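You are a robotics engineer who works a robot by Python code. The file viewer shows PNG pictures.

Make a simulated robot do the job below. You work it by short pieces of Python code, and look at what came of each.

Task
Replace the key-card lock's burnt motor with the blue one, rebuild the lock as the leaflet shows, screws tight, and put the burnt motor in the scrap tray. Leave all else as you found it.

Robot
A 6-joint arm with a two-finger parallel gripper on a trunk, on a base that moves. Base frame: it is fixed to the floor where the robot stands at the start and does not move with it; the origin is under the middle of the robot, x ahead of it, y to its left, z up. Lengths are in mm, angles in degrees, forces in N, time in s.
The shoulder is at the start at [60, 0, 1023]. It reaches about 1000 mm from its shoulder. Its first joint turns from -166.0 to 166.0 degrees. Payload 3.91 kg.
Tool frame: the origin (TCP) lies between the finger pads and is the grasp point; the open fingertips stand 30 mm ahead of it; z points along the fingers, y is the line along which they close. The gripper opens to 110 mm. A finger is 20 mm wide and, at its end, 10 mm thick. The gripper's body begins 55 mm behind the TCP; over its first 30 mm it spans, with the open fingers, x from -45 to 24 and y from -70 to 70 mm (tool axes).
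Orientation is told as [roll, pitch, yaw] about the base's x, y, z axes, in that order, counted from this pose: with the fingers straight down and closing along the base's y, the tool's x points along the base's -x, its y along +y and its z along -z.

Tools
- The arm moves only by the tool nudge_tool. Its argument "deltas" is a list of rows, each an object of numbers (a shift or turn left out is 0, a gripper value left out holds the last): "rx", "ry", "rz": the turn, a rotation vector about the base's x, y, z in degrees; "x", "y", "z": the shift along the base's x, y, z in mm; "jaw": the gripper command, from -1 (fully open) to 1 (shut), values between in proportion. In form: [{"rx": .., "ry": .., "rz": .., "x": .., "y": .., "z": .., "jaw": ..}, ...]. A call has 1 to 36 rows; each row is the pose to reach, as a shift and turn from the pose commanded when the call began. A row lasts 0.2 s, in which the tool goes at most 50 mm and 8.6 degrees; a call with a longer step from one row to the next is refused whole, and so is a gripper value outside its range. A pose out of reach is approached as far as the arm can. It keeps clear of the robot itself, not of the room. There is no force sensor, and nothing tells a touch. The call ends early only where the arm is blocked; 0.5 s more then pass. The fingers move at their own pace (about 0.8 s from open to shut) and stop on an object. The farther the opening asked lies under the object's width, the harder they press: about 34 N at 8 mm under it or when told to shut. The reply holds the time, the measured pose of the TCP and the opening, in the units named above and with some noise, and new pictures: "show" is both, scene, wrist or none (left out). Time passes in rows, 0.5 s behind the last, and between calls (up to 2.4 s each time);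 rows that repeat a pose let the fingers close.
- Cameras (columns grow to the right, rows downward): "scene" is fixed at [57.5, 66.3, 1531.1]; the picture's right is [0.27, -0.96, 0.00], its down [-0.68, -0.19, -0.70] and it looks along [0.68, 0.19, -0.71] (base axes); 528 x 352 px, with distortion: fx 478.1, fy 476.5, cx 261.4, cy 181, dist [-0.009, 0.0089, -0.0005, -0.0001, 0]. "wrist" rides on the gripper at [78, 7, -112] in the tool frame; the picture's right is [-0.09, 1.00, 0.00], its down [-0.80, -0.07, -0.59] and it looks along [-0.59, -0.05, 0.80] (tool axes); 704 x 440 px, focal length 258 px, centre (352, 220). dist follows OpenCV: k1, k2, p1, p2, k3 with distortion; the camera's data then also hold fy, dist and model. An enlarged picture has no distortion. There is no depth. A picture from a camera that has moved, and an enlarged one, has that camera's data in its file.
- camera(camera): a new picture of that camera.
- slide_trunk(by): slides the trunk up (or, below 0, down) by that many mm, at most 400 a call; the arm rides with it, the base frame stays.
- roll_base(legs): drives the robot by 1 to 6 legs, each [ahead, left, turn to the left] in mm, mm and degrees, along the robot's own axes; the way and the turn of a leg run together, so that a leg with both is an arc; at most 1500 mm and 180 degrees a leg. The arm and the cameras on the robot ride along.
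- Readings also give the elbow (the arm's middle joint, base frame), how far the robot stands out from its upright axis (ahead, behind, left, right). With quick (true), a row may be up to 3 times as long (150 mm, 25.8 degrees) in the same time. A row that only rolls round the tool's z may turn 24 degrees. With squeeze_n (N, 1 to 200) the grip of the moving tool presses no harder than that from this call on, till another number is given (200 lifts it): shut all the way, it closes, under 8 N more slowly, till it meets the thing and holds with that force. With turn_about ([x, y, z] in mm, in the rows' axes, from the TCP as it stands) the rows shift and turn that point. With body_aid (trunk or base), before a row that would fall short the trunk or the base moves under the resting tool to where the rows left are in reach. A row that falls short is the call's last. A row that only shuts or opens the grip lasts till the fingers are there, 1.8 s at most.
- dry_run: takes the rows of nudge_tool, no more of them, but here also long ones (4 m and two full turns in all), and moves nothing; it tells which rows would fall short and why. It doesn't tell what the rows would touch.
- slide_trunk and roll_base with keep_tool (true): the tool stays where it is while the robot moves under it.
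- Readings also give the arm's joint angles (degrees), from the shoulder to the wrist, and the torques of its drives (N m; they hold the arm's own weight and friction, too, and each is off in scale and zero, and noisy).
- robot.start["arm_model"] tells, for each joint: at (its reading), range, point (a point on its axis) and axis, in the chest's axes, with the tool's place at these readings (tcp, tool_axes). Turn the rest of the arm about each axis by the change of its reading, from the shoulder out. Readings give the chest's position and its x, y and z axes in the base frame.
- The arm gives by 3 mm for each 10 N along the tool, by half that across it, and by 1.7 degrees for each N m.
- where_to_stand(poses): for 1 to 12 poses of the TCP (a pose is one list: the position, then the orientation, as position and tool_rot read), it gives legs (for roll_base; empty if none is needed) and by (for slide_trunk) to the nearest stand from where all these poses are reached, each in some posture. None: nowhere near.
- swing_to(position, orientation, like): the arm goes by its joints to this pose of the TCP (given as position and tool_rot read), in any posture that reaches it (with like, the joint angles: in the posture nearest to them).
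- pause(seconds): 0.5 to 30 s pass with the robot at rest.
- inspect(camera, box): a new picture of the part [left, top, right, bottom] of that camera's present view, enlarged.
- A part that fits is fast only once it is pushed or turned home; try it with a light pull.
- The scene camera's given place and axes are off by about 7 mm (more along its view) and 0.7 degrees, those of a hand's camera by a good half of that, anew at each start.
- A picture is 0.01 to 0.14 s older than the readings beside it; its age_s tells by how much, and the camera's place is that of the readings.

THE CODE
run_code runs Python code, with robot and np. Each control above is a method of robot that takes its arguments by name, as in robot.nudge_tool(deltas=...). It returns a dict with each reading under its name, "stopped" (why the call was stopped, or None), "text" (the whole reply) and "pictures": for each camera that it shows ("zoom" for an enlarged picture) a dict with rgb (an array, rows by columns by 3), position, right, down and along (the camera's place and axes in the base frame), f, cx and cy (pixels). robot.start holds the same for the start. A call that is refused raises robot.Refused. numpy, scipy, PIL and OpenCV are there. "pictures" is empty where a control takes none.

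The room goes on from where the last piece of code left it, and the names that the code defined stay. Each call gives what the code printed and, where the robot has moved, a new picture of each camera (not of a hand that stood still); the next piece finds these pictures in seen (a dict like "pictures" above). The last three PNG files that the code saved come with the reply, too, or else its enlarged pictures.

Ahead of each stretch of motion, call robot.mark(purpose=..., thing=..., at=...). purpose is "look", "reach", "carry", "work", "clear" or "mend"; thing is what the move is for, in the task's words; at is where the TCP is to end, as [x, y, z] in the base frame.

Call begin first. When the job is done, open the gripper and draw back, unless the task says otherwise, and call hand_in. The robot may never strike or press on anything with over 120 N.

Request:
begin()

```text
The code runs in /workdir/runs/start0.
time_s: 0.0
position: [470.7, -180.8, 1077.4]
tool_rot: [0.0, 0.0, 0.0]
width: 110.1
joint angles: [15.4, 22.1, 0.0, 85.6, 0.0, 72.3, -15.4]
joint torques: [0.72, -12.51, -0.76, -10.78, -1.15, -0.21, 0.08]
elbow: [170.2, -28.3, 1438.7]
trunk travel left (down, up): [-438.0, 102.0]
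robot x, y, heading: [-1.2, 0.7, 0.1]
stands out: [535.0, 280.0, 280.0, 280.0]
chest position: [1.3, 0.3, 1023.1]
chest axes: [[1.0, 0.0, -0.0008], [0.0, 1.0, 0.0004], [0.0008, -0.0004, 1.0]]
at 0 s; pictures: scene, wrist
```

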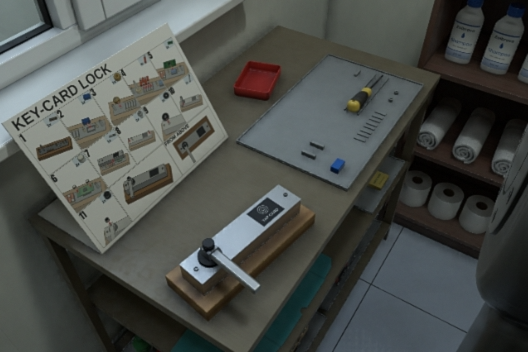

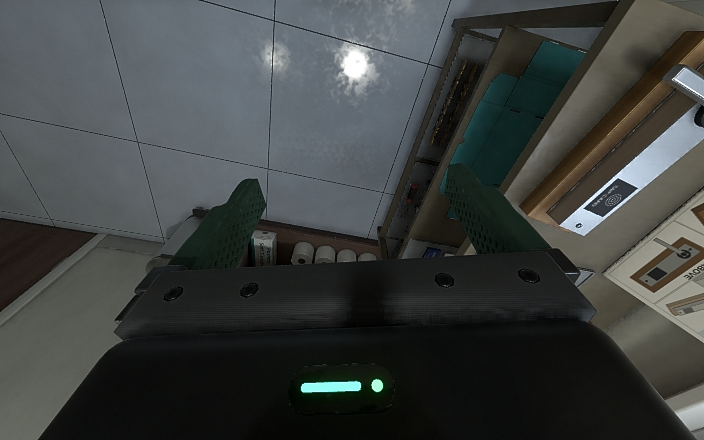

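```python
from PIL import Image
import cv2, json
print(robot.start.keys())
for k,v in robot.start.items():
    if k not in('pictures',): print(k, v)
def save(p,name,scale=1):
    im=Image.fromarray(p['rgb'])
    if scale!=1: im=im.resize((int(im.width*scale),int(im.height*scale)),Image.LANCZOS)
    im.save(name)
r=robot.inspect(camera='scene',box=[0,20,240,260])
print(r['text'])
z=r['pictures']['zoom']; print(z['rgb'].shape,{k:v for k,v in z.items() if k!='rgb'})
save(z,'a.png')
r=robot.inspect(camera='scene',box=[225,45,435,200]); save(r['pictures']['zoom'],'b.png')
r=robot.inspect(camera='scene',box=[155,175,335,325]); save(r['pictures']['zoom'],'c.png')
```

```text
dict_keys(['stopped', 'text', 'time_s', 'position', 'tool_rot', 'width', 'joint angles', 'joint torques', 'elbow', 'trunk travel left (down, up)', 'robot x, y, heading', 'stands out', 'chest position', 'chest axes', 'pictures', 'arm_model'])
stopped None
text time_s: 0.0
position: [470.7, -180.8, 1077.4]
tool_rot: [0.0, 0.0, 0.0]
width: 110.1
joint angles: [15.4, 22.1, 0.0, 85.6, 0.0, 72.3, -15.4]
joint torques: [0.72, -12.51, -0.76, -10.78, -1.15, -0.21, 0.08]
elbow: [170.2, -28.3, 1438.7]
trunk travel left (down, up): [-438.0, 102.0]
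robot x, y, heading: [-1.2, 0.7, 0.1]
stands out: [535.0, 280.0, 280.0, 280.0]
chest position: [1.3, 0.3, 1023.1]
chest axes: [[1.0, 0.0, -0.0008], [0.0, 1.0, 0.0004], [0.0008, -0.0004, 1.0]]
time_s 0.0
position [470.7, -180.8, 1077.4]
tool_rot [0.0, 0.0, 0.0]
width 110.1
joint angles [15.4, 22.1, 0.0, 85.6, 0.0, 72.3, -15.4]
joint torques [0.72, -12.51, -0.76, -10.78, -1.15, -0.21, 0.08]
elbow [170.2, -28.3, 1438.7]
trunk travel left (down, up) [-438.0, 102.0]
robot x, y, heading [-1.2, 0.7, 0.1]
stands out [535.0, 280.0, 280.0, 280.0]
chest position [1.3, 0.3, 1023.1]
chest axes [[1.0, 0.0, -0.0008], [0.0, 1.0, 0.0004], [0.0008, -0.0004, 1.0]]
arm_model {'at': [15.4, 22.12, 0.0, 85.62, -0.01, 72.26, -15.4], 'range': [[-164.0, 164.0], [-84.0, 118.0], [0.0, 0.0], [2.0, 152.0], [-164.0, 164.0], [-115.0, 115.0], [-172.0, 172.0]], 'point': [[59.4, 0.4, -179.8], [59.2, 0.4, 0.2], [106.0, -12.4, 119.7], [170.3, -30.1, 417.4], [261.5, -55.2, 334.8], [469.0, -179.9, 260.4], [469.1, -180.0, 190.4]], 'axis': [[0.0008, -0.0004, -1.0], [0.2656, 0.9641, -0.0002], [0.0, 0.0, 0.0], [0.2656, 0.9641, -0.0002], [0.9185, -0.2531, -0.3039], [0.2656, 0.9641, -0.0003], [0.0007, -0.0005, -1.0]], 'slides': [False, False, False, False, False, False, False], 'tcp': [469.2, -180.0, 55.4], 'tool_axes': [[-1.0, 0.0, -0.0007], [0.0, 1.0, -0.0005], [0.0007, -0.0005, -1.0]]}
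1.47 times; it has an f, cx and cy of its own
(354, 528, 3) {'position': array([  57.5,   66.3, 1531.1]), 'right': array([ 0.2725, -0.9621,  0.    ]), 'down': array([-0.6842, -0.1938, -0.7031]), 'along': array([ 0.6765,  0.1916, -0.7111]), 'f': 702.0, 'cx': 399.9, 'cy': 237.3, 'age_s': 0.084}
at 0 s; pictures: a.png, b.png, c.png
```

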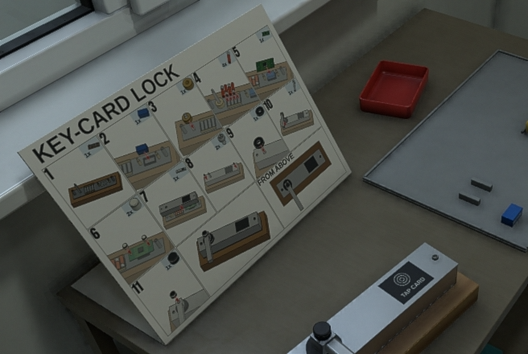

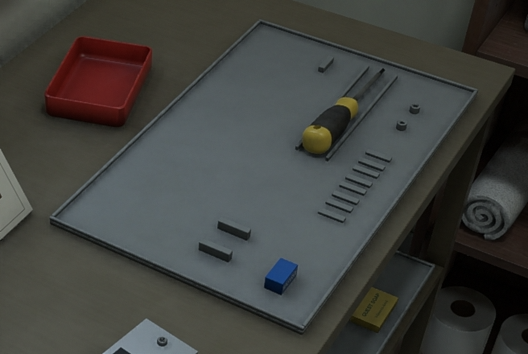

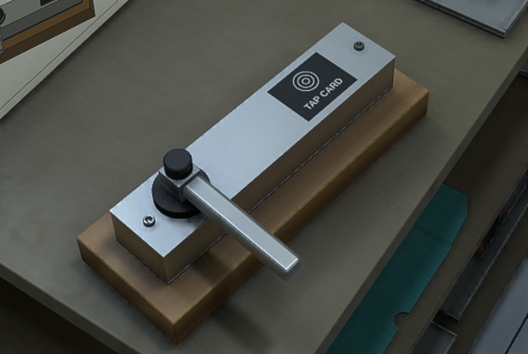

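```python
def zoom(box,name,cam='scene',scale=2):
    r=robot.inspect(camera=cam,box=box); z=r['pictures']['zoom']; save(z,name,scale); print(r['text']); return z
z1=zoom([20,85,108,160],'a.png')
z2=zoom([75,55,163,130],'b.png')
z3=zoom([125,30,213,105],'c.png')
```

```text
4.70 times; it has an f, cx and cy of its own
4.70 times; it has an f, cx and cy of its own
4.70 times; it has an f, cx and cy of its own
at 0 s; pictures: a.png, b.png, c.png
```

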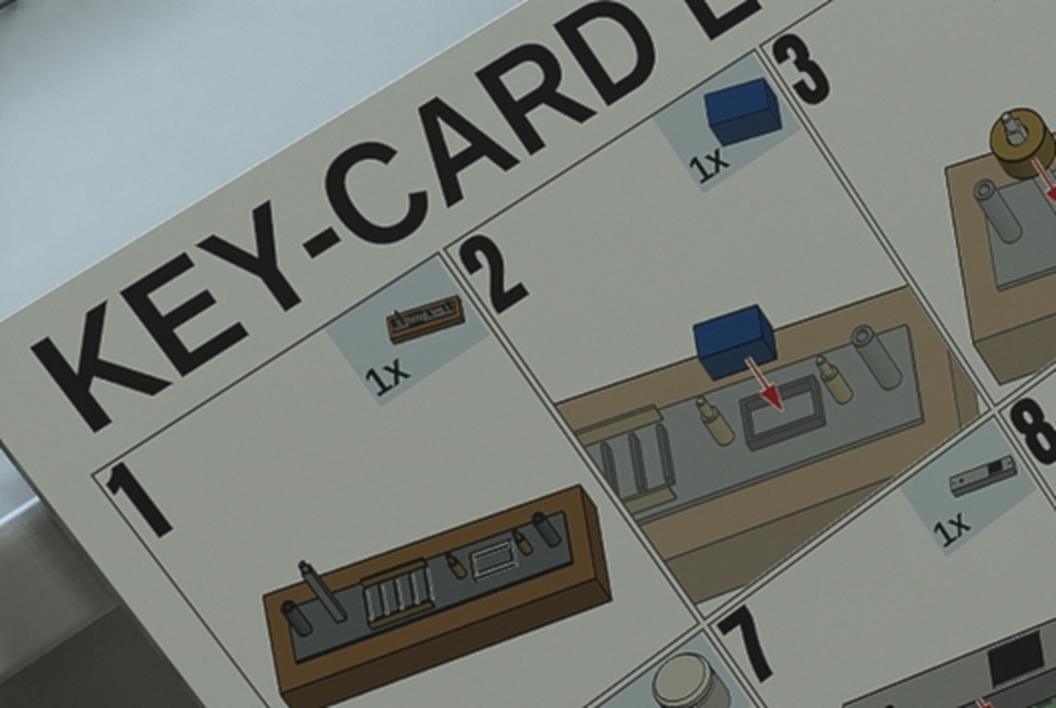

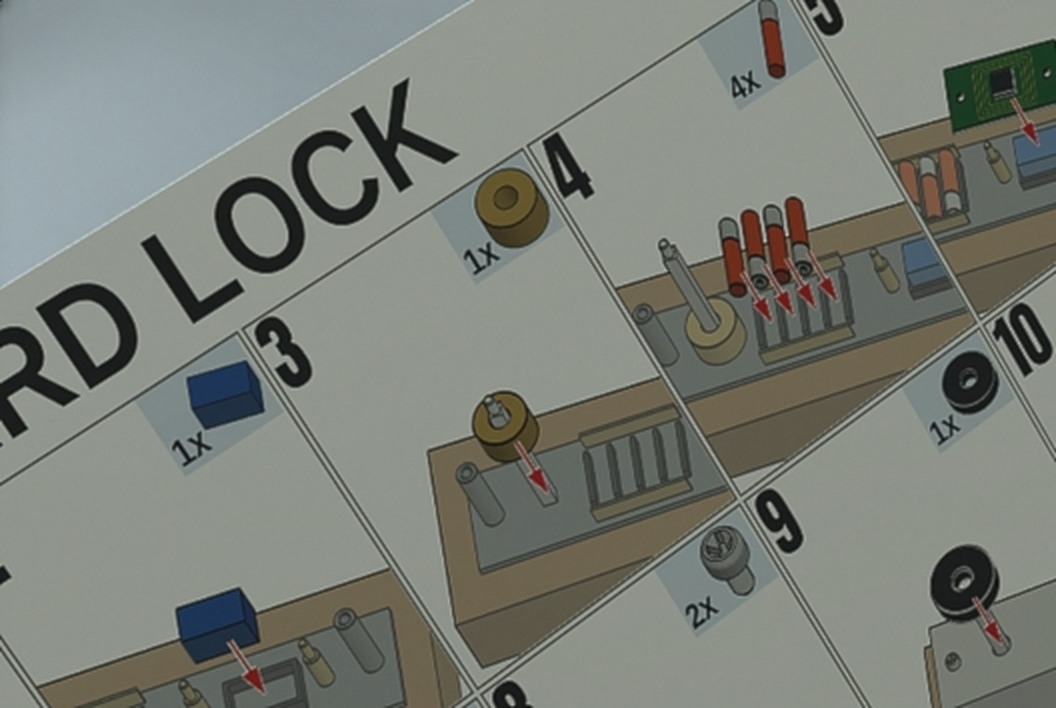

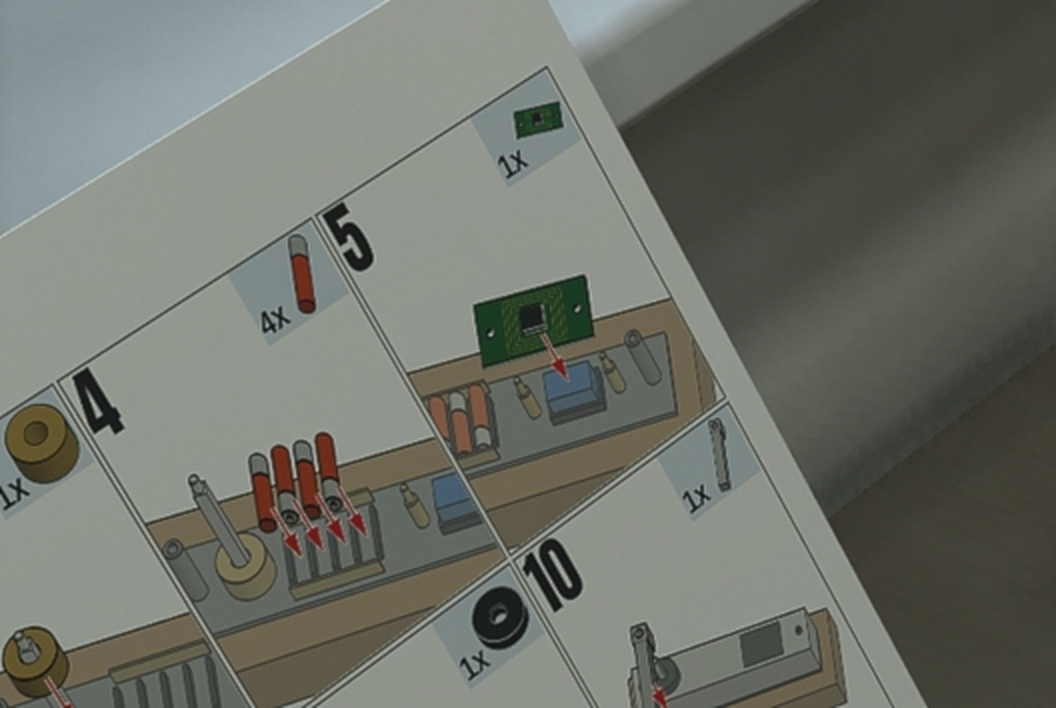

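```python
z1=zoom([48,150,136,215],'a.png')
z2=zoom([110,105,198,165],'b.png')
z3=zoom([75,190,163,255],'c.png')
```

```text
5.42 times; it has an f, cx and cy of its own
5.87 times; it has an f, cx and cy of its own
5.42 times; it has an f, cx and cy of its own
at 0 s; pictures: a.png, b.png, c.png
```

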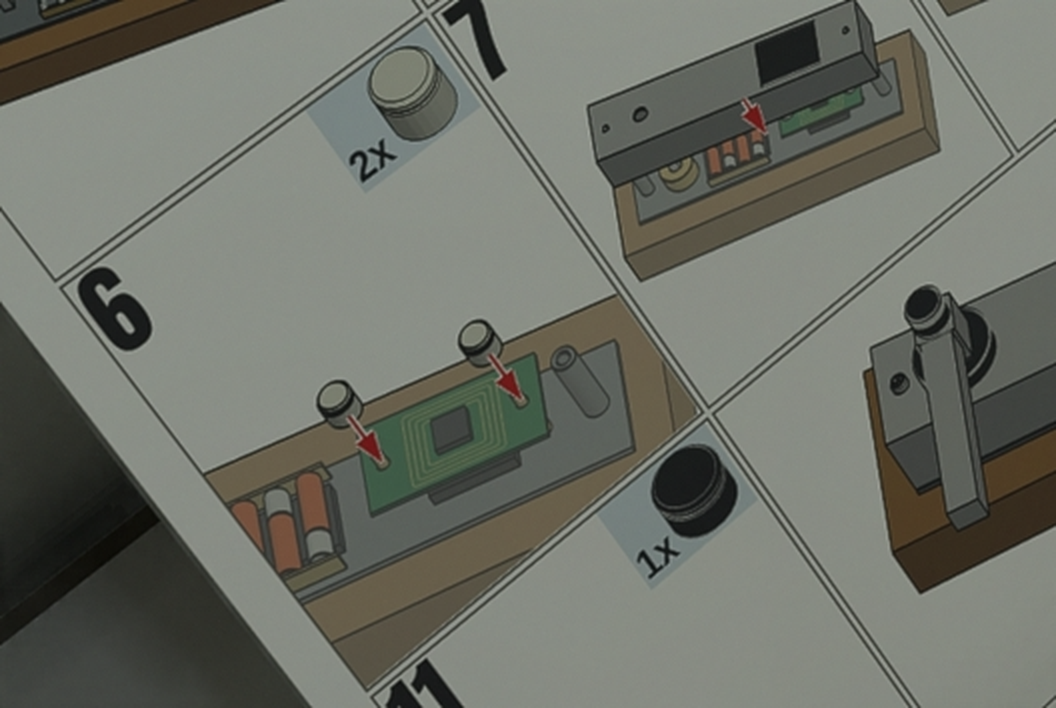

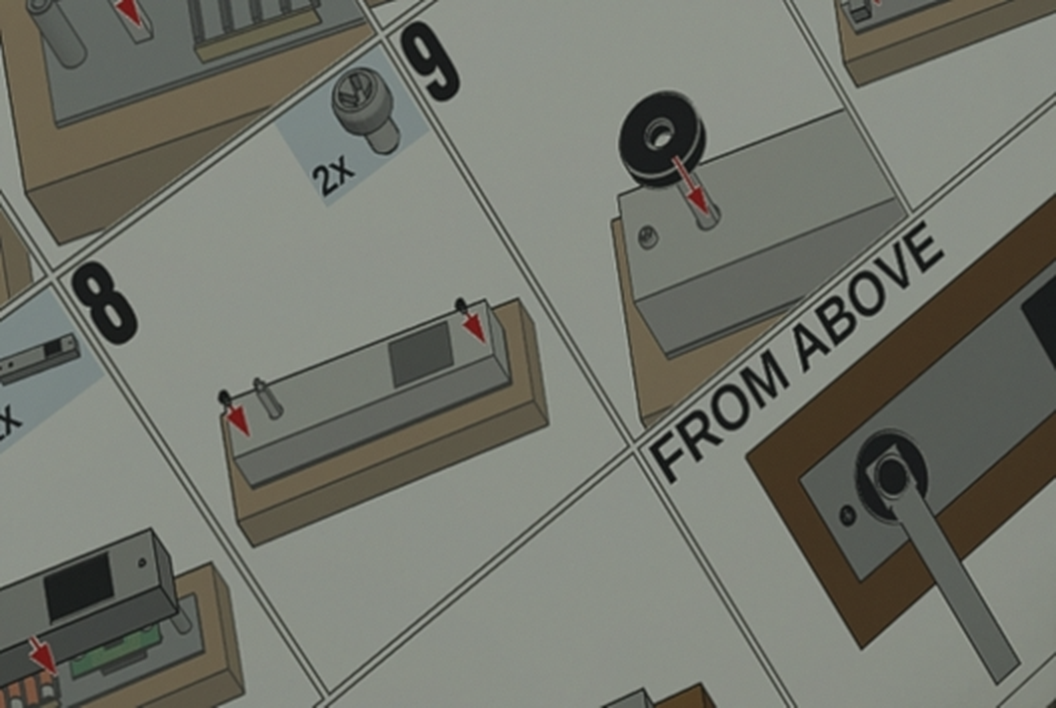

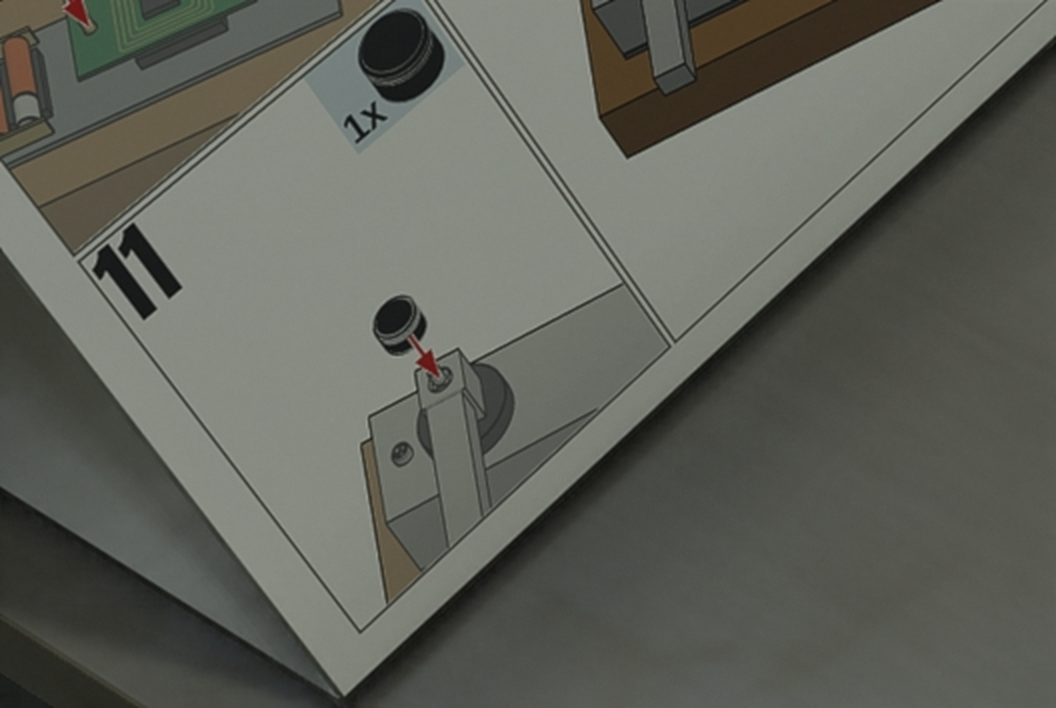

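```python
z1=zoom([148,80,236,140],'a.png')
z2=zoom([148,110,236,172],'b.png')
z3=zoom([108,150,196,210],'c.png')
```

```text
5.87 times; it has an f, cx and cy of its own
5.69 times; it has an f, cx and cy of its own
5.87 times; it has an f, cx and cy of its own
at 0 s; pictures: a.png, b.png, c.png
```

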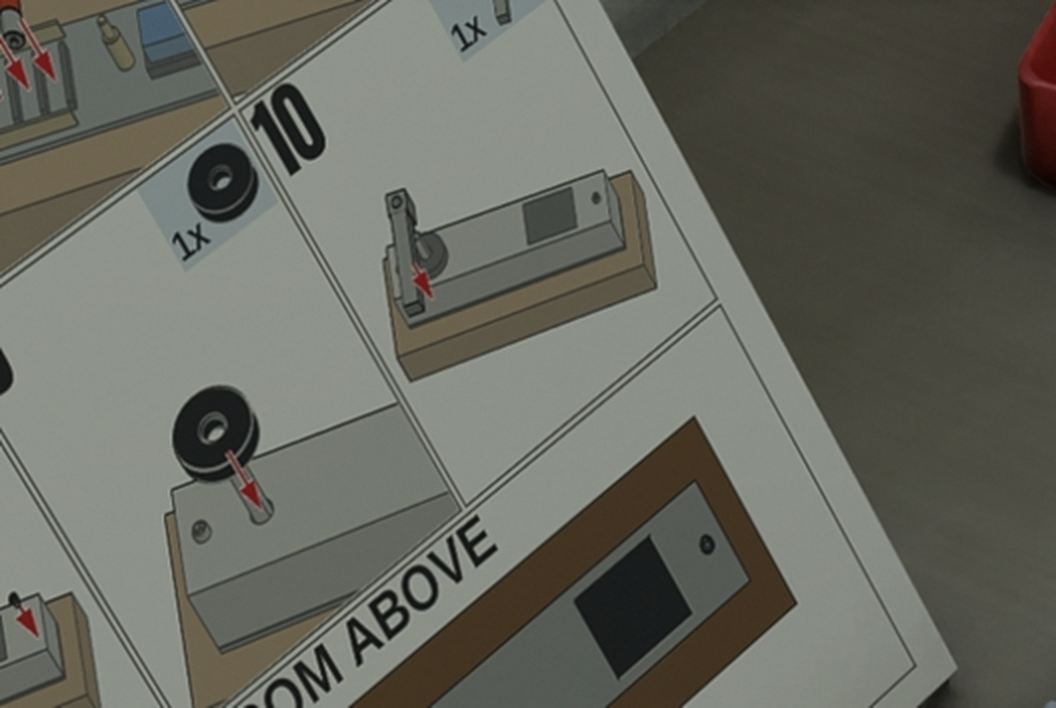

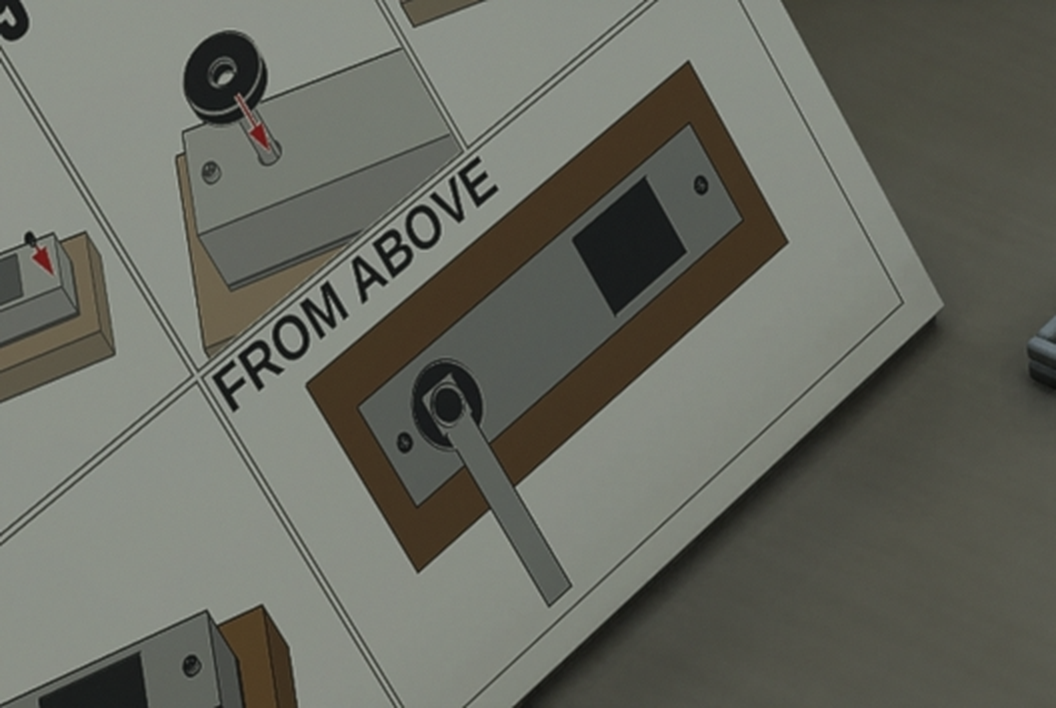

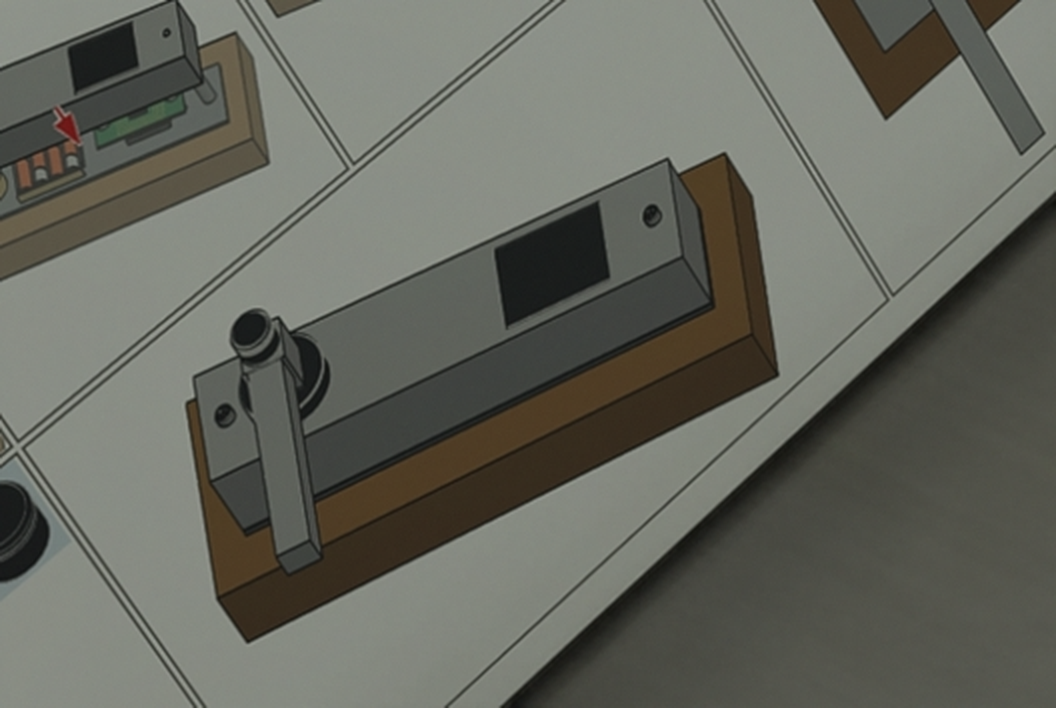

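```python
zA=zoom([330,58,418,117],'a.png')
zB=zoom([285,125,373,184],'b.png')
zC=zoom([175,232,263,295],'c.png')
```

```text
5.97 times; it has an f, cx and cy of its own
5.98 times; it has an f, cx and cy of its own
5.59 times; it has an f, cx and cy of its own
at 0 s; pictures: a.png, b.png, c.png
```

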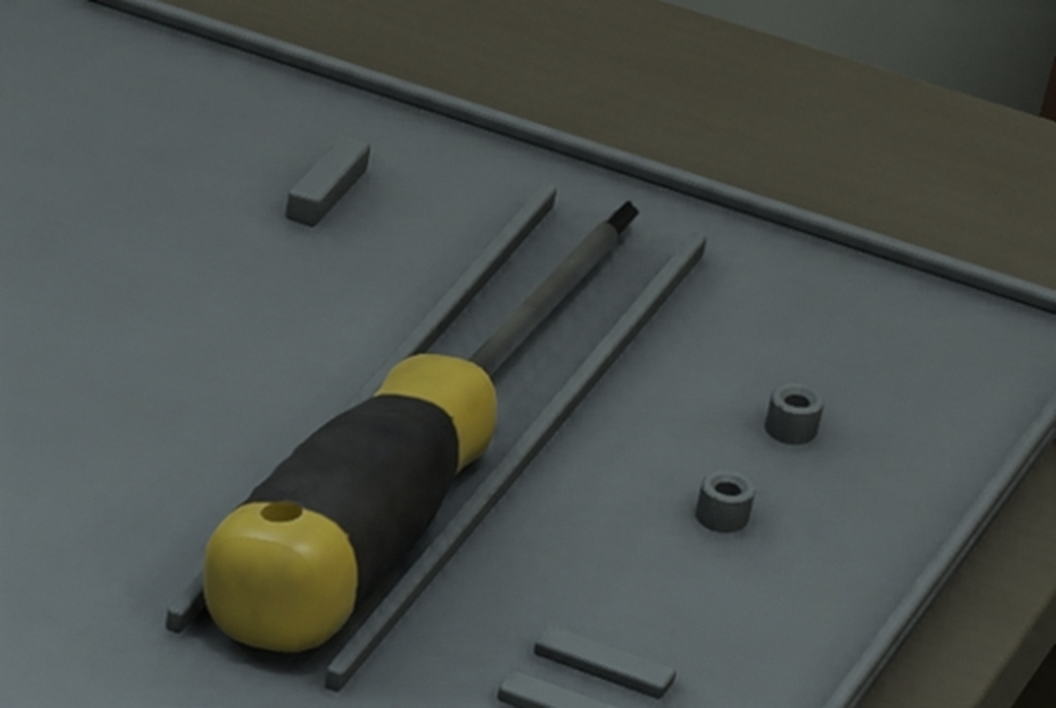

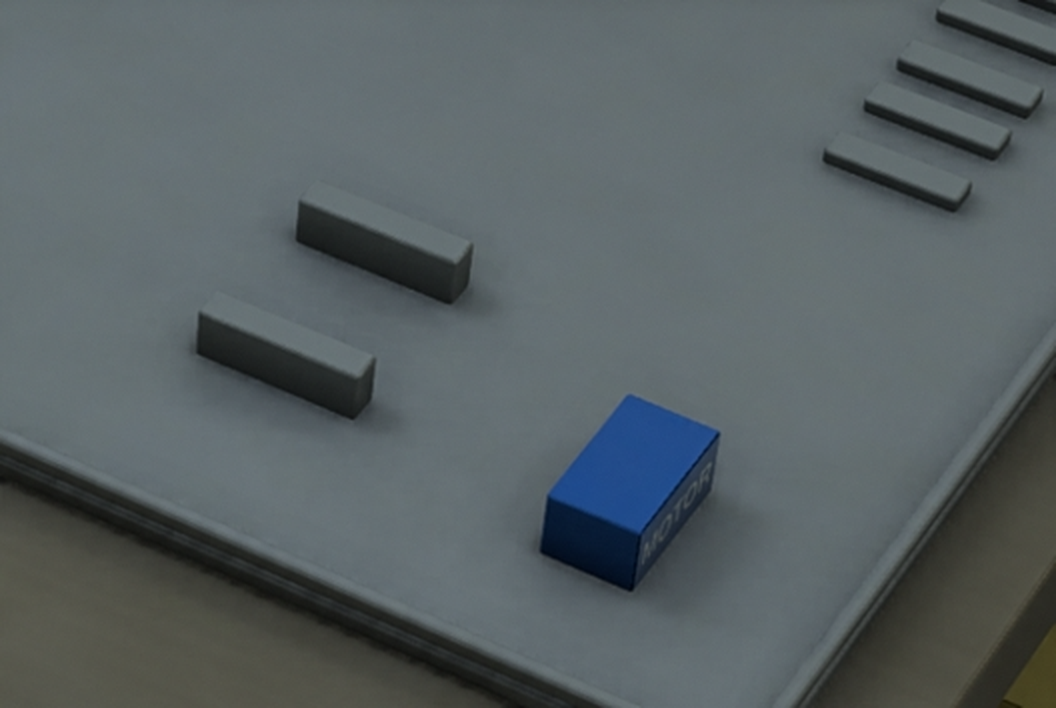

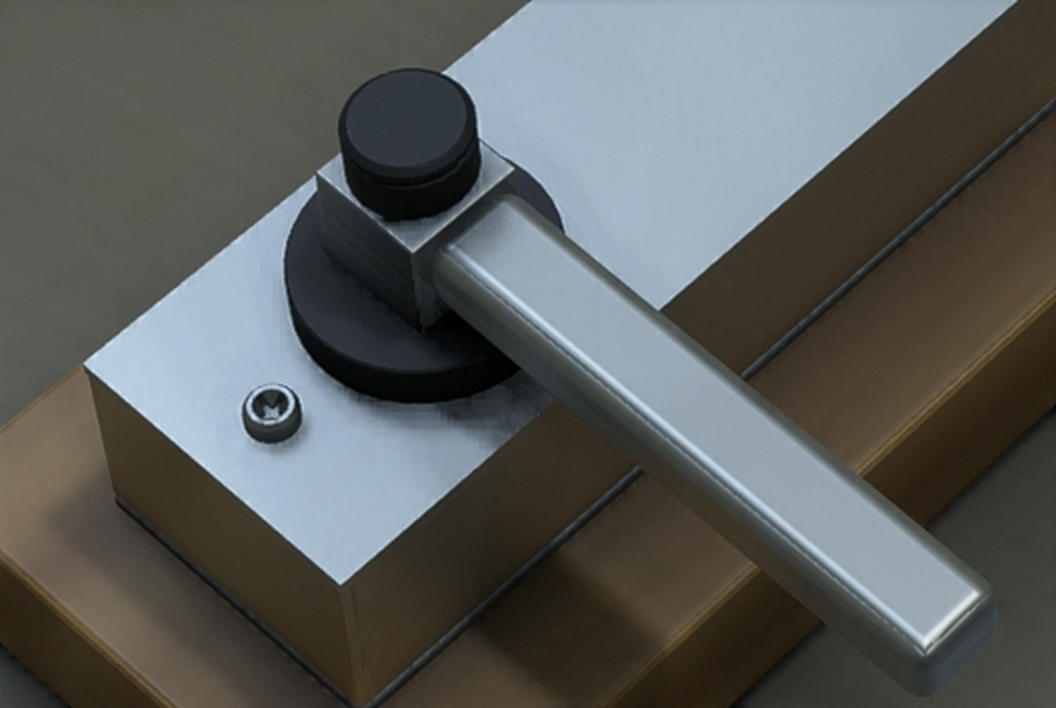

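```python
zD=zoom([330,95,418,154],'a.png')
zE=zoom([238,178,326,237],'b.png')
zF=zoom([215,50,303,109],'c.png')
```

```text
5.97 times; it has an f, cx and cy of its own
5.98 times; it has an f, cx and cy of its own
5.98 times; it has an f, cx and cy of its own
at 0 s; pictures: a.png, b.png, c.png
```

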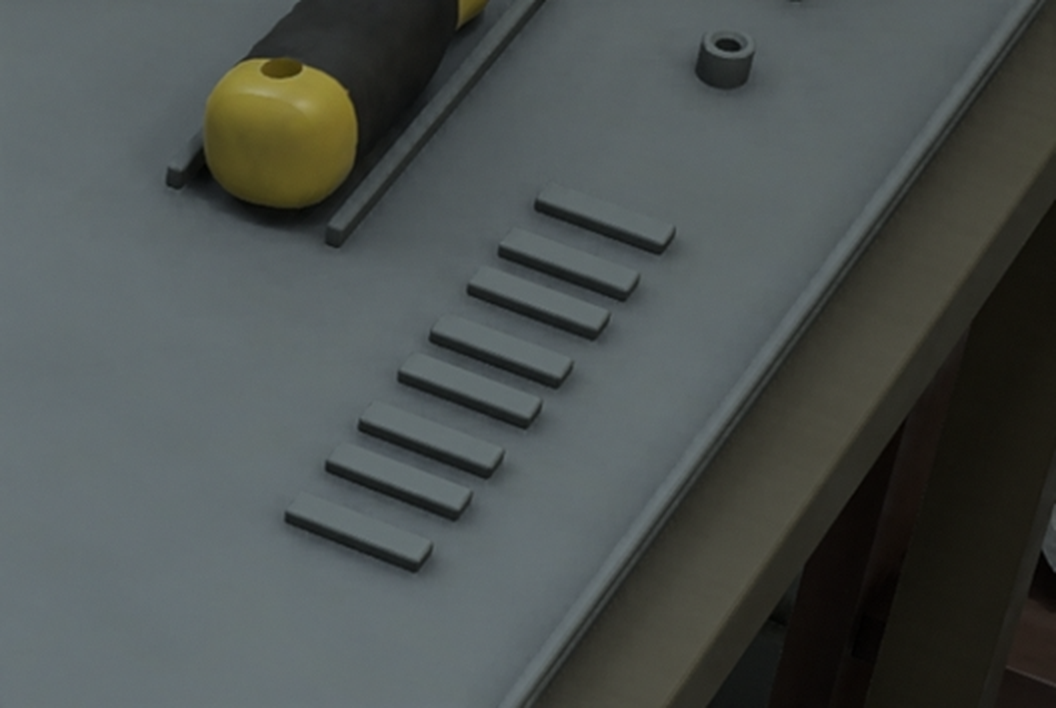

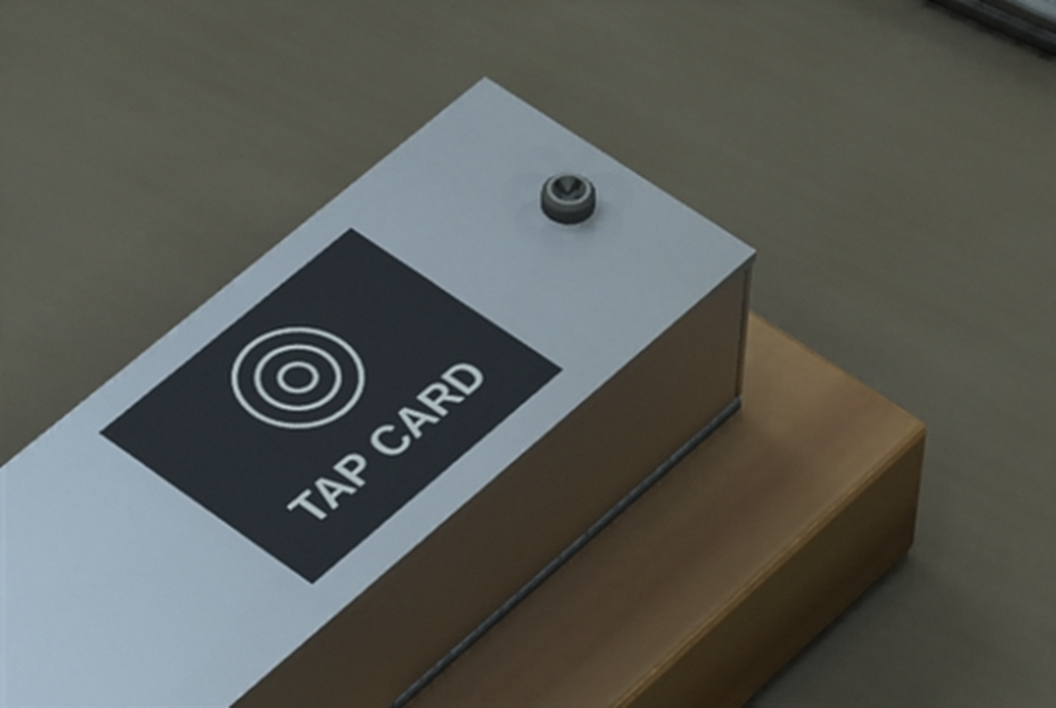

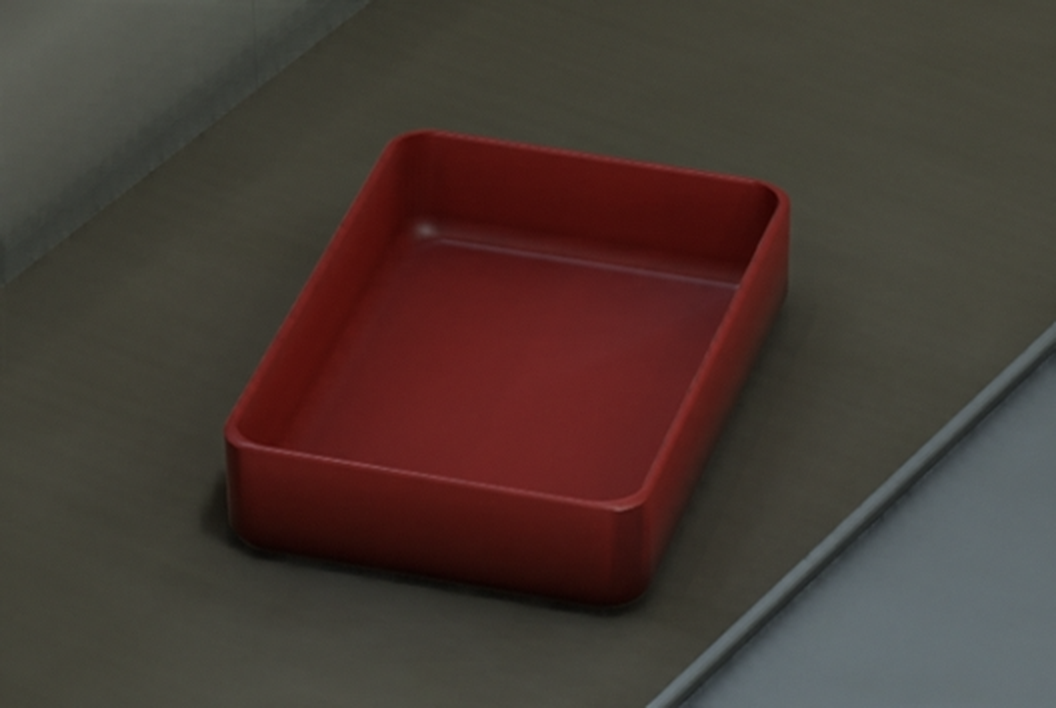

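```python
zW=zoom([490,150,666,260],'a.png',cam='wrist',scale=1.5)
zW2=zoom([560,20,704,170],'b.png',cam='wrist',scale=1.5)
for z in (zW,zW2,zE,zC): print(z['rgb'].shape,{k:v for k,v in z.items() if k!='rgb'})
print({k:v for k,v in robot.start['pictures']['wrist'].items() if k!='rgb'})
print({k:v for k,v in robot.start['pictures']['scene'].items() if k!='rgb'})
```

```text
4.00 times; it has an f, cx and cy of its own
2.93 times; it has an f, cx and cy of its own
(440, 704, 3) {'position': array([ 392.6, -173.8, 1187.9]), 'right': array([ 8.730e-02,  9.962e-01, -3.000e-04]), 'down': array([ 0.802 , -0.0701,  0.5932]), 'along': array([ 0.591 , -0.0521, -0.8051]), 'f': 1030.8, 'cx': -552.0, 'cy': 280.0, 'age_s': 0.029}
(440, 704, 3) {'position': array([ 392.6, -173.8, 1187.9]), 'right': array([ 8.730e-02,  9.962e-01, -3.000e-04]), 'down': array([ 0.802 , -0.0701,  0.5932]), 'along': array([ 0.591 , -0.0521, -0.8051]), 'f': 756.0, 'cx': -328.5, 'cy': 586.7, 'age_s': 0.029}
(354, 528, 3) {'position': array([  57.5,   66.3, 1531.1]), 'right': array([ 0.2725, -0.9621,  0.    ]), 'down': array([-0.6842, -0.1938, -0.7031]), 'along': array([ 0.6765,  0.1916, -0.7111]), 'f': 2859.3, 'cx': 140.8, 'cy': 17.8, 'age_s': 0.084}
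(354, 528, 3) {'position': array([  57.5,   66.3, 1531.1]), 'right': array([ 0.2725, -0.9621,  0.    ]), 'down': array([-0.6842, -0.1938, -0.7031]), 'along': array([ 0.6765,  0.1916, -0.7111]), 'f': 2672.0, 'cx': 501.1, 'cy': -286.0, 'age_s': 0.084}
{'position': array([ 392.6, -173.8, 1187.9]), 'right': array([ 8.730e-02,  9.962e-01, -3.000e-04]), 'down': array([ 0.802 , -0.0701,  0.5932]), 'along': array([ 0.591 , -0.0521, -0.8051]), 'f': 257.7, 'cx': 352.0, 'cy': 220.0, 'age_s': 0.029}
{'position': array([  57.5,   66.3, 1531.1]), 'right': array([ 0.2725, -0.9621,  0.    ]), 'down': array([-0.6842, -0.1938, -0.7031]), 'along': array([ 0.6765,  0.1916, -0.7111]), 'f': 478.1, 'cx': 261.4, 'cy': 181.0, 'fy': 476.5, 'dist': array([-0.009 ,  0.0089, -0.0005, -0.0001,  0.    ]), 'model': 'radial', 'age_s': 0.084}
at 0 s; pictures: a.png, b.png
```

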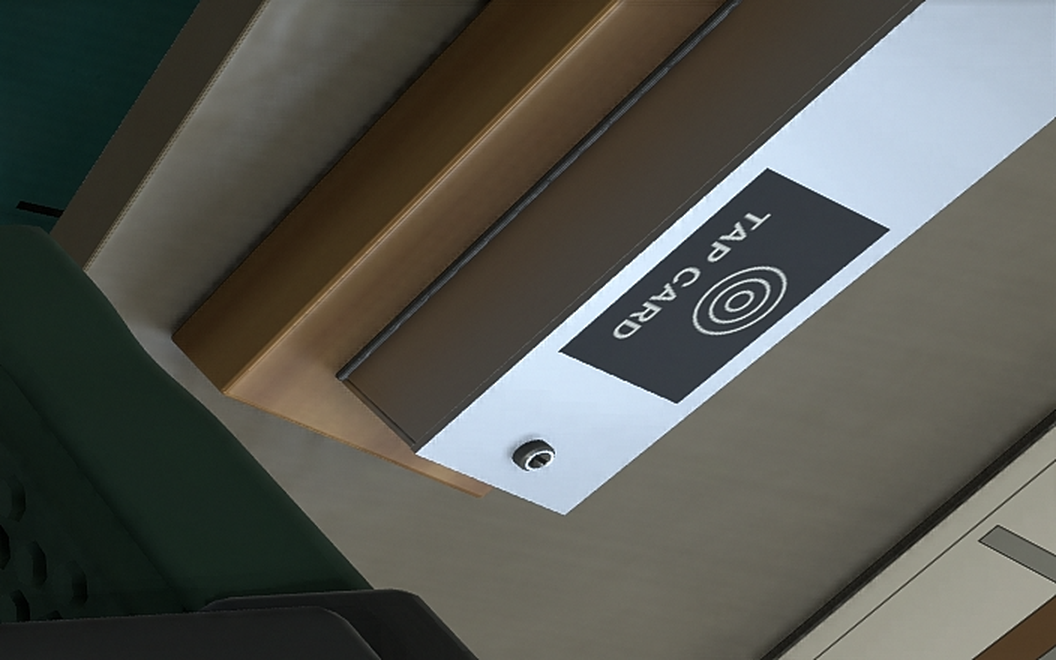

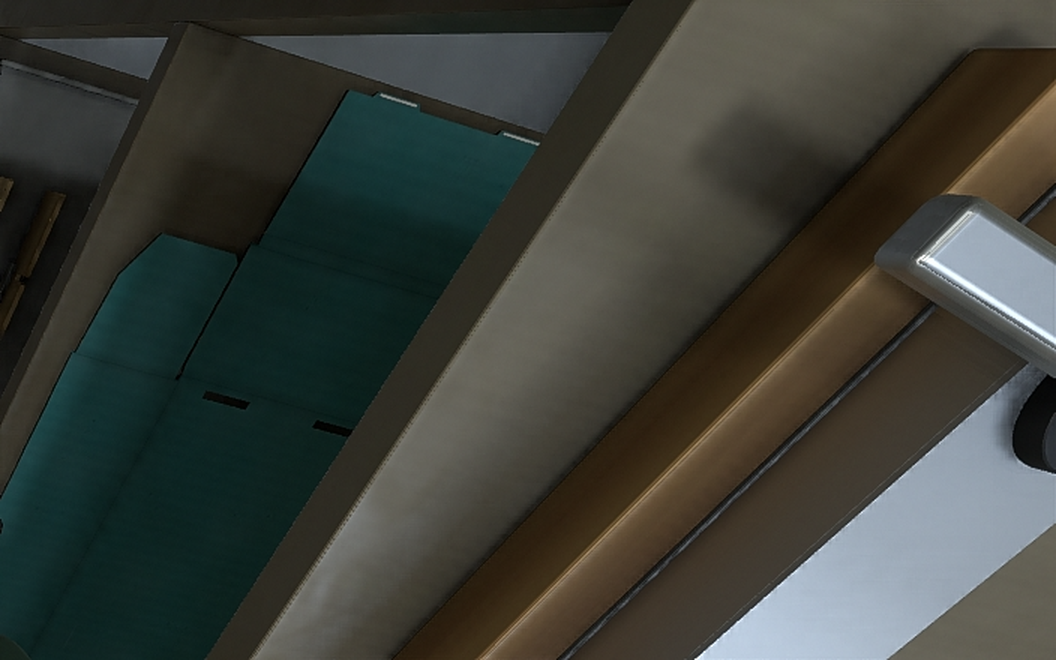

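```python
np.set_printoptions(precision=2,suppress=True,linewidth=150)
def ray(p,u,v,s=1):
    u=(u+0.5)/s-0.5; v=(v+0.5)/s-0.5
    d=np.array(p['along'])+np.array(p['right'])*(u-p['cx'])/p['f']+np.array(p['down'])*(v-p['cy'])/p.get('fy',p['f'])
    return np.array(p['position'],float),d/np.linalg.norm(d)
def tri(rays):
    A=np.zeros((3,3));b=np.zeros(3)
    for o,d in rays:
        M=np.eye(3)-np.outer(d,d);A+=M;b+=M@o
    X=np.linalg.solve(A,b)
    return X,[float(np.linalg.norm(np.cross(X-o,d))) for o,d in rays]
def onz(p,u,v,z,s=1):
    o,d=ray(p,u,v,s); return o+d*(z-o[2])/d[2]
def proj(p,X,s=1):
    d=np.array(X)-p['position']; w=d@p['along']
    return (np.array([p['cx']+p['f']*(d@p['right'])/w,p['cy']+p.get('fy',p['f'])*(d@p['down'])/w])+0.5)*s-0.5
pairs={'covFL':((486,77),(565,514)),'covFR':((756,251),(416,453)),'lab1':((351,228),(677,403)),'lab2':((562,369),(559,351)),'lab3':((313,583),(768,168)),'lab4':((99,433),(890,230)),'woodtop':((925,424),(223,392)),'woodbot':((912,548),(173,338)),'plate':((740,400),(338,375)),'screw':((568,186),(539,459))}
for k,(a,b) in pairs.items():
    print(k,*tri([ray(zE,*a,2),ray(zW,*b,1.5)]))
```

```text
covFL [728.07 219.63 827.41] [0.7790606951514158, 0.7790606951514186]
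covFR [700.7  166.18 827.17] [0.37505363560750243, 0.3750536356077136]
lab1 [687.21 232.53 827.96] [0.8188646261720884, 0.8188646261719863]
lab2 [665.79 190.94 828.18] [0.5477645454225442, 0.5477645454224971]
lab3 [610.36 217.78 829.63] [0.6547098108140765, 0.6547098108142043]
lab4 [632.11 259.71 828.92] [1.11537730321036, 1.115377303210248]
woodtop [706.63 135.35 785.18] [0.2899188266977763, 0.2899188266977525]
woodbot [705.41 134.88 754.47] [0.37257558959217113, 0.37257558959223874]
plate [700.39 166.68 788.56] [0.28215095322125805, 0.2821509532211862]
screw [702.91 199.17 831.06] [0.288925298275064, 0.28892529827526925]
at 0 s; pictures: none, as the robot has not moved
```

```python
S=robot.start['pictures']['scene']
ZT=755
print('cover near corners',onz(zC,83,363,829,2),onz(zC,342,585,829,2))
print('screw near',onz(zC,272,404,833,2))
print('screw far',onz(zE,568,186,832,2))
for zz in (870,880,890): print('nut top',zz,onz(zC,407,118,zz,2))
print('rose', onz(zC,424,262,839,2))
for zz in (860,): print('lever tip',onz(zC,958,620,zz,2))
ZM=759
for n,(p,u,v) in dict(mot1=(zB,541,551),mot2=(zB,632,590),mot3=(zB,714,490),blkA1=(zB,196,353),blkA2=(zB,355,418),blkB1=(zB,296,240),blkB2=(zB,453,303),
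   cup1=(zA,724,517),cup2=(zA,793,429),rest1=(zA,286,216),rest2=(zA,312,226),rest3=(zA,369,167),railL0=(zA,173,631),railL1=(zA,555,203),railR0=(zA,333,690),railR1=(zA,704,254),
   cell0=(zD,285,521),cell0b=(zD,418,571),cell7=(zD,535,207),cell7b=(zD,661,253)).items():
    print(n,onz(p,u,v,ZM,2))
print('sd butt',onz(zA,280,580,775,2),'tip',onz(zA,630,207,770,2))
for n,(u,v) in dict(t1=(236,545),t2=(635,604),t3=(788,290)).items(): print(n,onz(zF,u,v,ZT,2))
for n,(u,v) in dict(matA=(236,142),matB=(347,190),matC=(423,83),matD=(329,54),tabl1=(277,26),tabl2=(440,74),tabl3=(31,222),leafA=(104,253),leafB=(229,137),wood1=(207,320)).items(): print(n,onz(S,u,v,ZT))
# orthophoto
xs=np.arange(1400,300,-1.25); ys=np.arange(700,-300,-1.25)
G=np.stack(list(np.meshgrid(xs,ys,indexing='ij'))+[np.full((len(xs),len(ys)),757.)],-1)
D=G-S['position']; w=D@S['along']
mu=(S['cx']+S['f']*(D@S['right'])/w).astype(np.float32); mv=(S['cy']+S['fy']*(D@S['down'])/w).astype(np.float32)
o=cv2.remap(S['rgb'],mu,mv,cv2.INTER_CUBIC); o=np.clip(o*1.6,0,255).astype(np.uint8)
for x in range(400,1400,100): cv2.line(o,(0,int((1400-x)/1.25)),(800,int((1400-x)/1.25)),(255,255,0),1); cv2.putText(o,str(x),(0,int((1400-x)/1.25)),0,.4,(255,255,0))
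for y in range(-200,700,100): cv2.line(o,(int((700-y)/1.25),0),(int((700-y)/1.25),900),(255,255,0),1); cv2.putText(o,str(y),(int((700-y)/1.25),12),0,.4,(255,255,0))
Image.fromarray(o).save('a.png')
```

```text
cover near corners [486.78 338.44 829.  ] [459.88 284.76 829.  ]
screw near [485.24 305.62 833.  ]
screw far [701.65 198.95 832.  ]
nut top 870 [517.45 292.08 870.  ]
nut top 880 [510.49 288.67 880.  ]
nut top 890 [503.53 285.25 890.  ]
rose [513.08 290.23 839.  ]
lever tip [460.9  187.27 860.  ]
mot1 [867.45 130.06 759.  ]
mot2 [861.55 111.31 759.  ]
mot3 [893.7  100.44 759.  ]
blkA1 [905.14 206.8  759.  ]
blkA2 [894.94 172.26 759.  ]
blkB1 [944.5  194.51 759.  ]
blkB2 [934.11 159.91 759.  ]
cup1 [1183.46   19.94  759.  ]
cup2 [1222.76    7.62  759.  ]
rest1 [1279.56  133.5   759.  ]
rest2 [1276.92  126.82  759.  ]
rest3 [1306.77  116.94  759.  ]
railL0 [1106.63  134.15  759.  ]
railL1 [1303.14   71.2   759.  ]
railR0 [1094.93   96.95  759.  ]
railR1 [1290.56   34.19  759.  ]
cell0 [998.9   93.89 759.  ]
cell0b [990.47  65.19 759.  ]
cell7 [1121.38   55.78  759.  ]
cell7b [1112.21   27.28  759.  ]
sd butt [1109.74  112.93  775.  ] tip [1288.55   53.61  770.  ]
t1 [1098.35  438.55  755.  ]
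t2 [1101.26  343.36  755.  ]
t3 [1237.    341.51  755.  ]
matA [910.16 373.36 755.  ]
matB [820.73  83.1  755.  ]
matC [1303.27  -62.12  755.  ]
matD [1387.37  225.19  755.  ]
tabl1 [1518.28  425.48  755.  ]
tabl2 [1364.9  -108.06  755.  ]
tabl3 [546.65 708.59 755.  ]
leafA [516.51 521.19 755.  ]
leafB [923.72 396.23 755.  ]
wood1 [435.22 273.44 755.  ]
at 0 s; pictures: a.png
```

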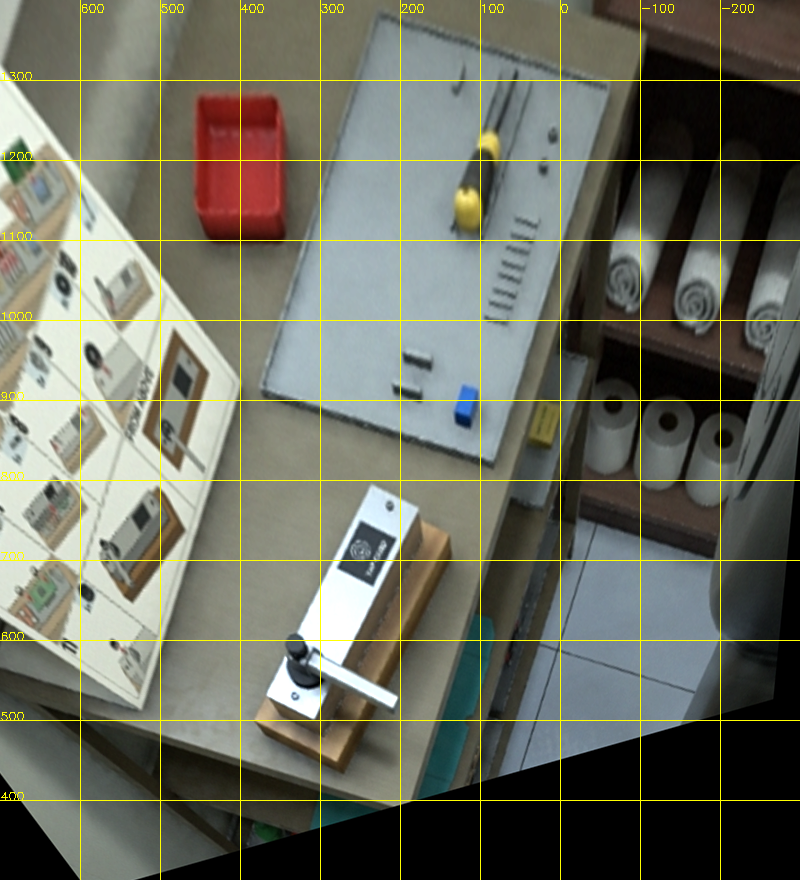

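```python
import time
W0=robot.start['pictures']['wrist']
def ortho(p,z,x0,x1,y0,y1,res,gain=1.5,grid=200):
    xs=np.arange(x1,x0,-res); ys=np.arange(y1,y0,-res)
    G=np.stack(list(np.meshgrid(xs,ys,indexing='ij'))+[np.full((len(xs),len(ys)),float(z))],-1)
    D=G-p['position']; w=D@p['along']; w=np.where(w>1,w,1e-3)
    mu=(p['cx']+p['f']*(D@p['right'])/w).astype(np.float32); mv=(p['cy']+p.get('fy',p['f'])*(D@p['down'])/w).astype(np.float32)
    o=cv2.remap(p['rgb'],np.clip(mu,-1e4,1e4),np.clip(mv,-1e4,1e4),cv2.INTER_CUBIC); o=np.clip(o.astype(float)*gain,0,255).astype(np.uint8)
    if grid:
        for x in np.arange(np.ceil(x0/grid)*grid,x1,grid): cv2.line(o,(0,int((x1-x)/res)),(o.shape[1],int((x1-x)/res)),(255,255,0),1); cv2.putText(o,str(int(x)),(0,int((x1-x)/res)),0,.4,(255,255,0))
        for y in np.arange(np.ceil(y0/grid)*grid,y1,grid): cv2.line(o,(int((y1-y)/res),0),(int((y1-y)/res),o.shape[0]),(255,255,0),1); cv2.putText(o,str(int(y)),(int((y1-y)/res),12),0,.4,(255,255,0))
    return o
Image.fromarray(ortho(W0,0,0,2200,-1600,600,3)).save('a.png')
for u,v in ((395,222),(480,250),(385,236)): print(onz(S,u,v,0))
print(robot.where_to_stand(poses=[[485,305,900,0,0,60],[1290,125,800,0,0,60],[1170,390,820,0,0,60],[702,199,1000,0,0,60],[485,305,1000,0,0,60]])['text'])
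```

```text
[1434.18 -120.08    0.  ]
[1379.73 -454.22    0.  ]
[1348.42  -87.33    0.  ]
legs: [[675.0, -225.0, 0.0], [0.0, 0.0, 15.0]]
by: 0.0
at 0 s; pictures: scene, wrist, a.png
```

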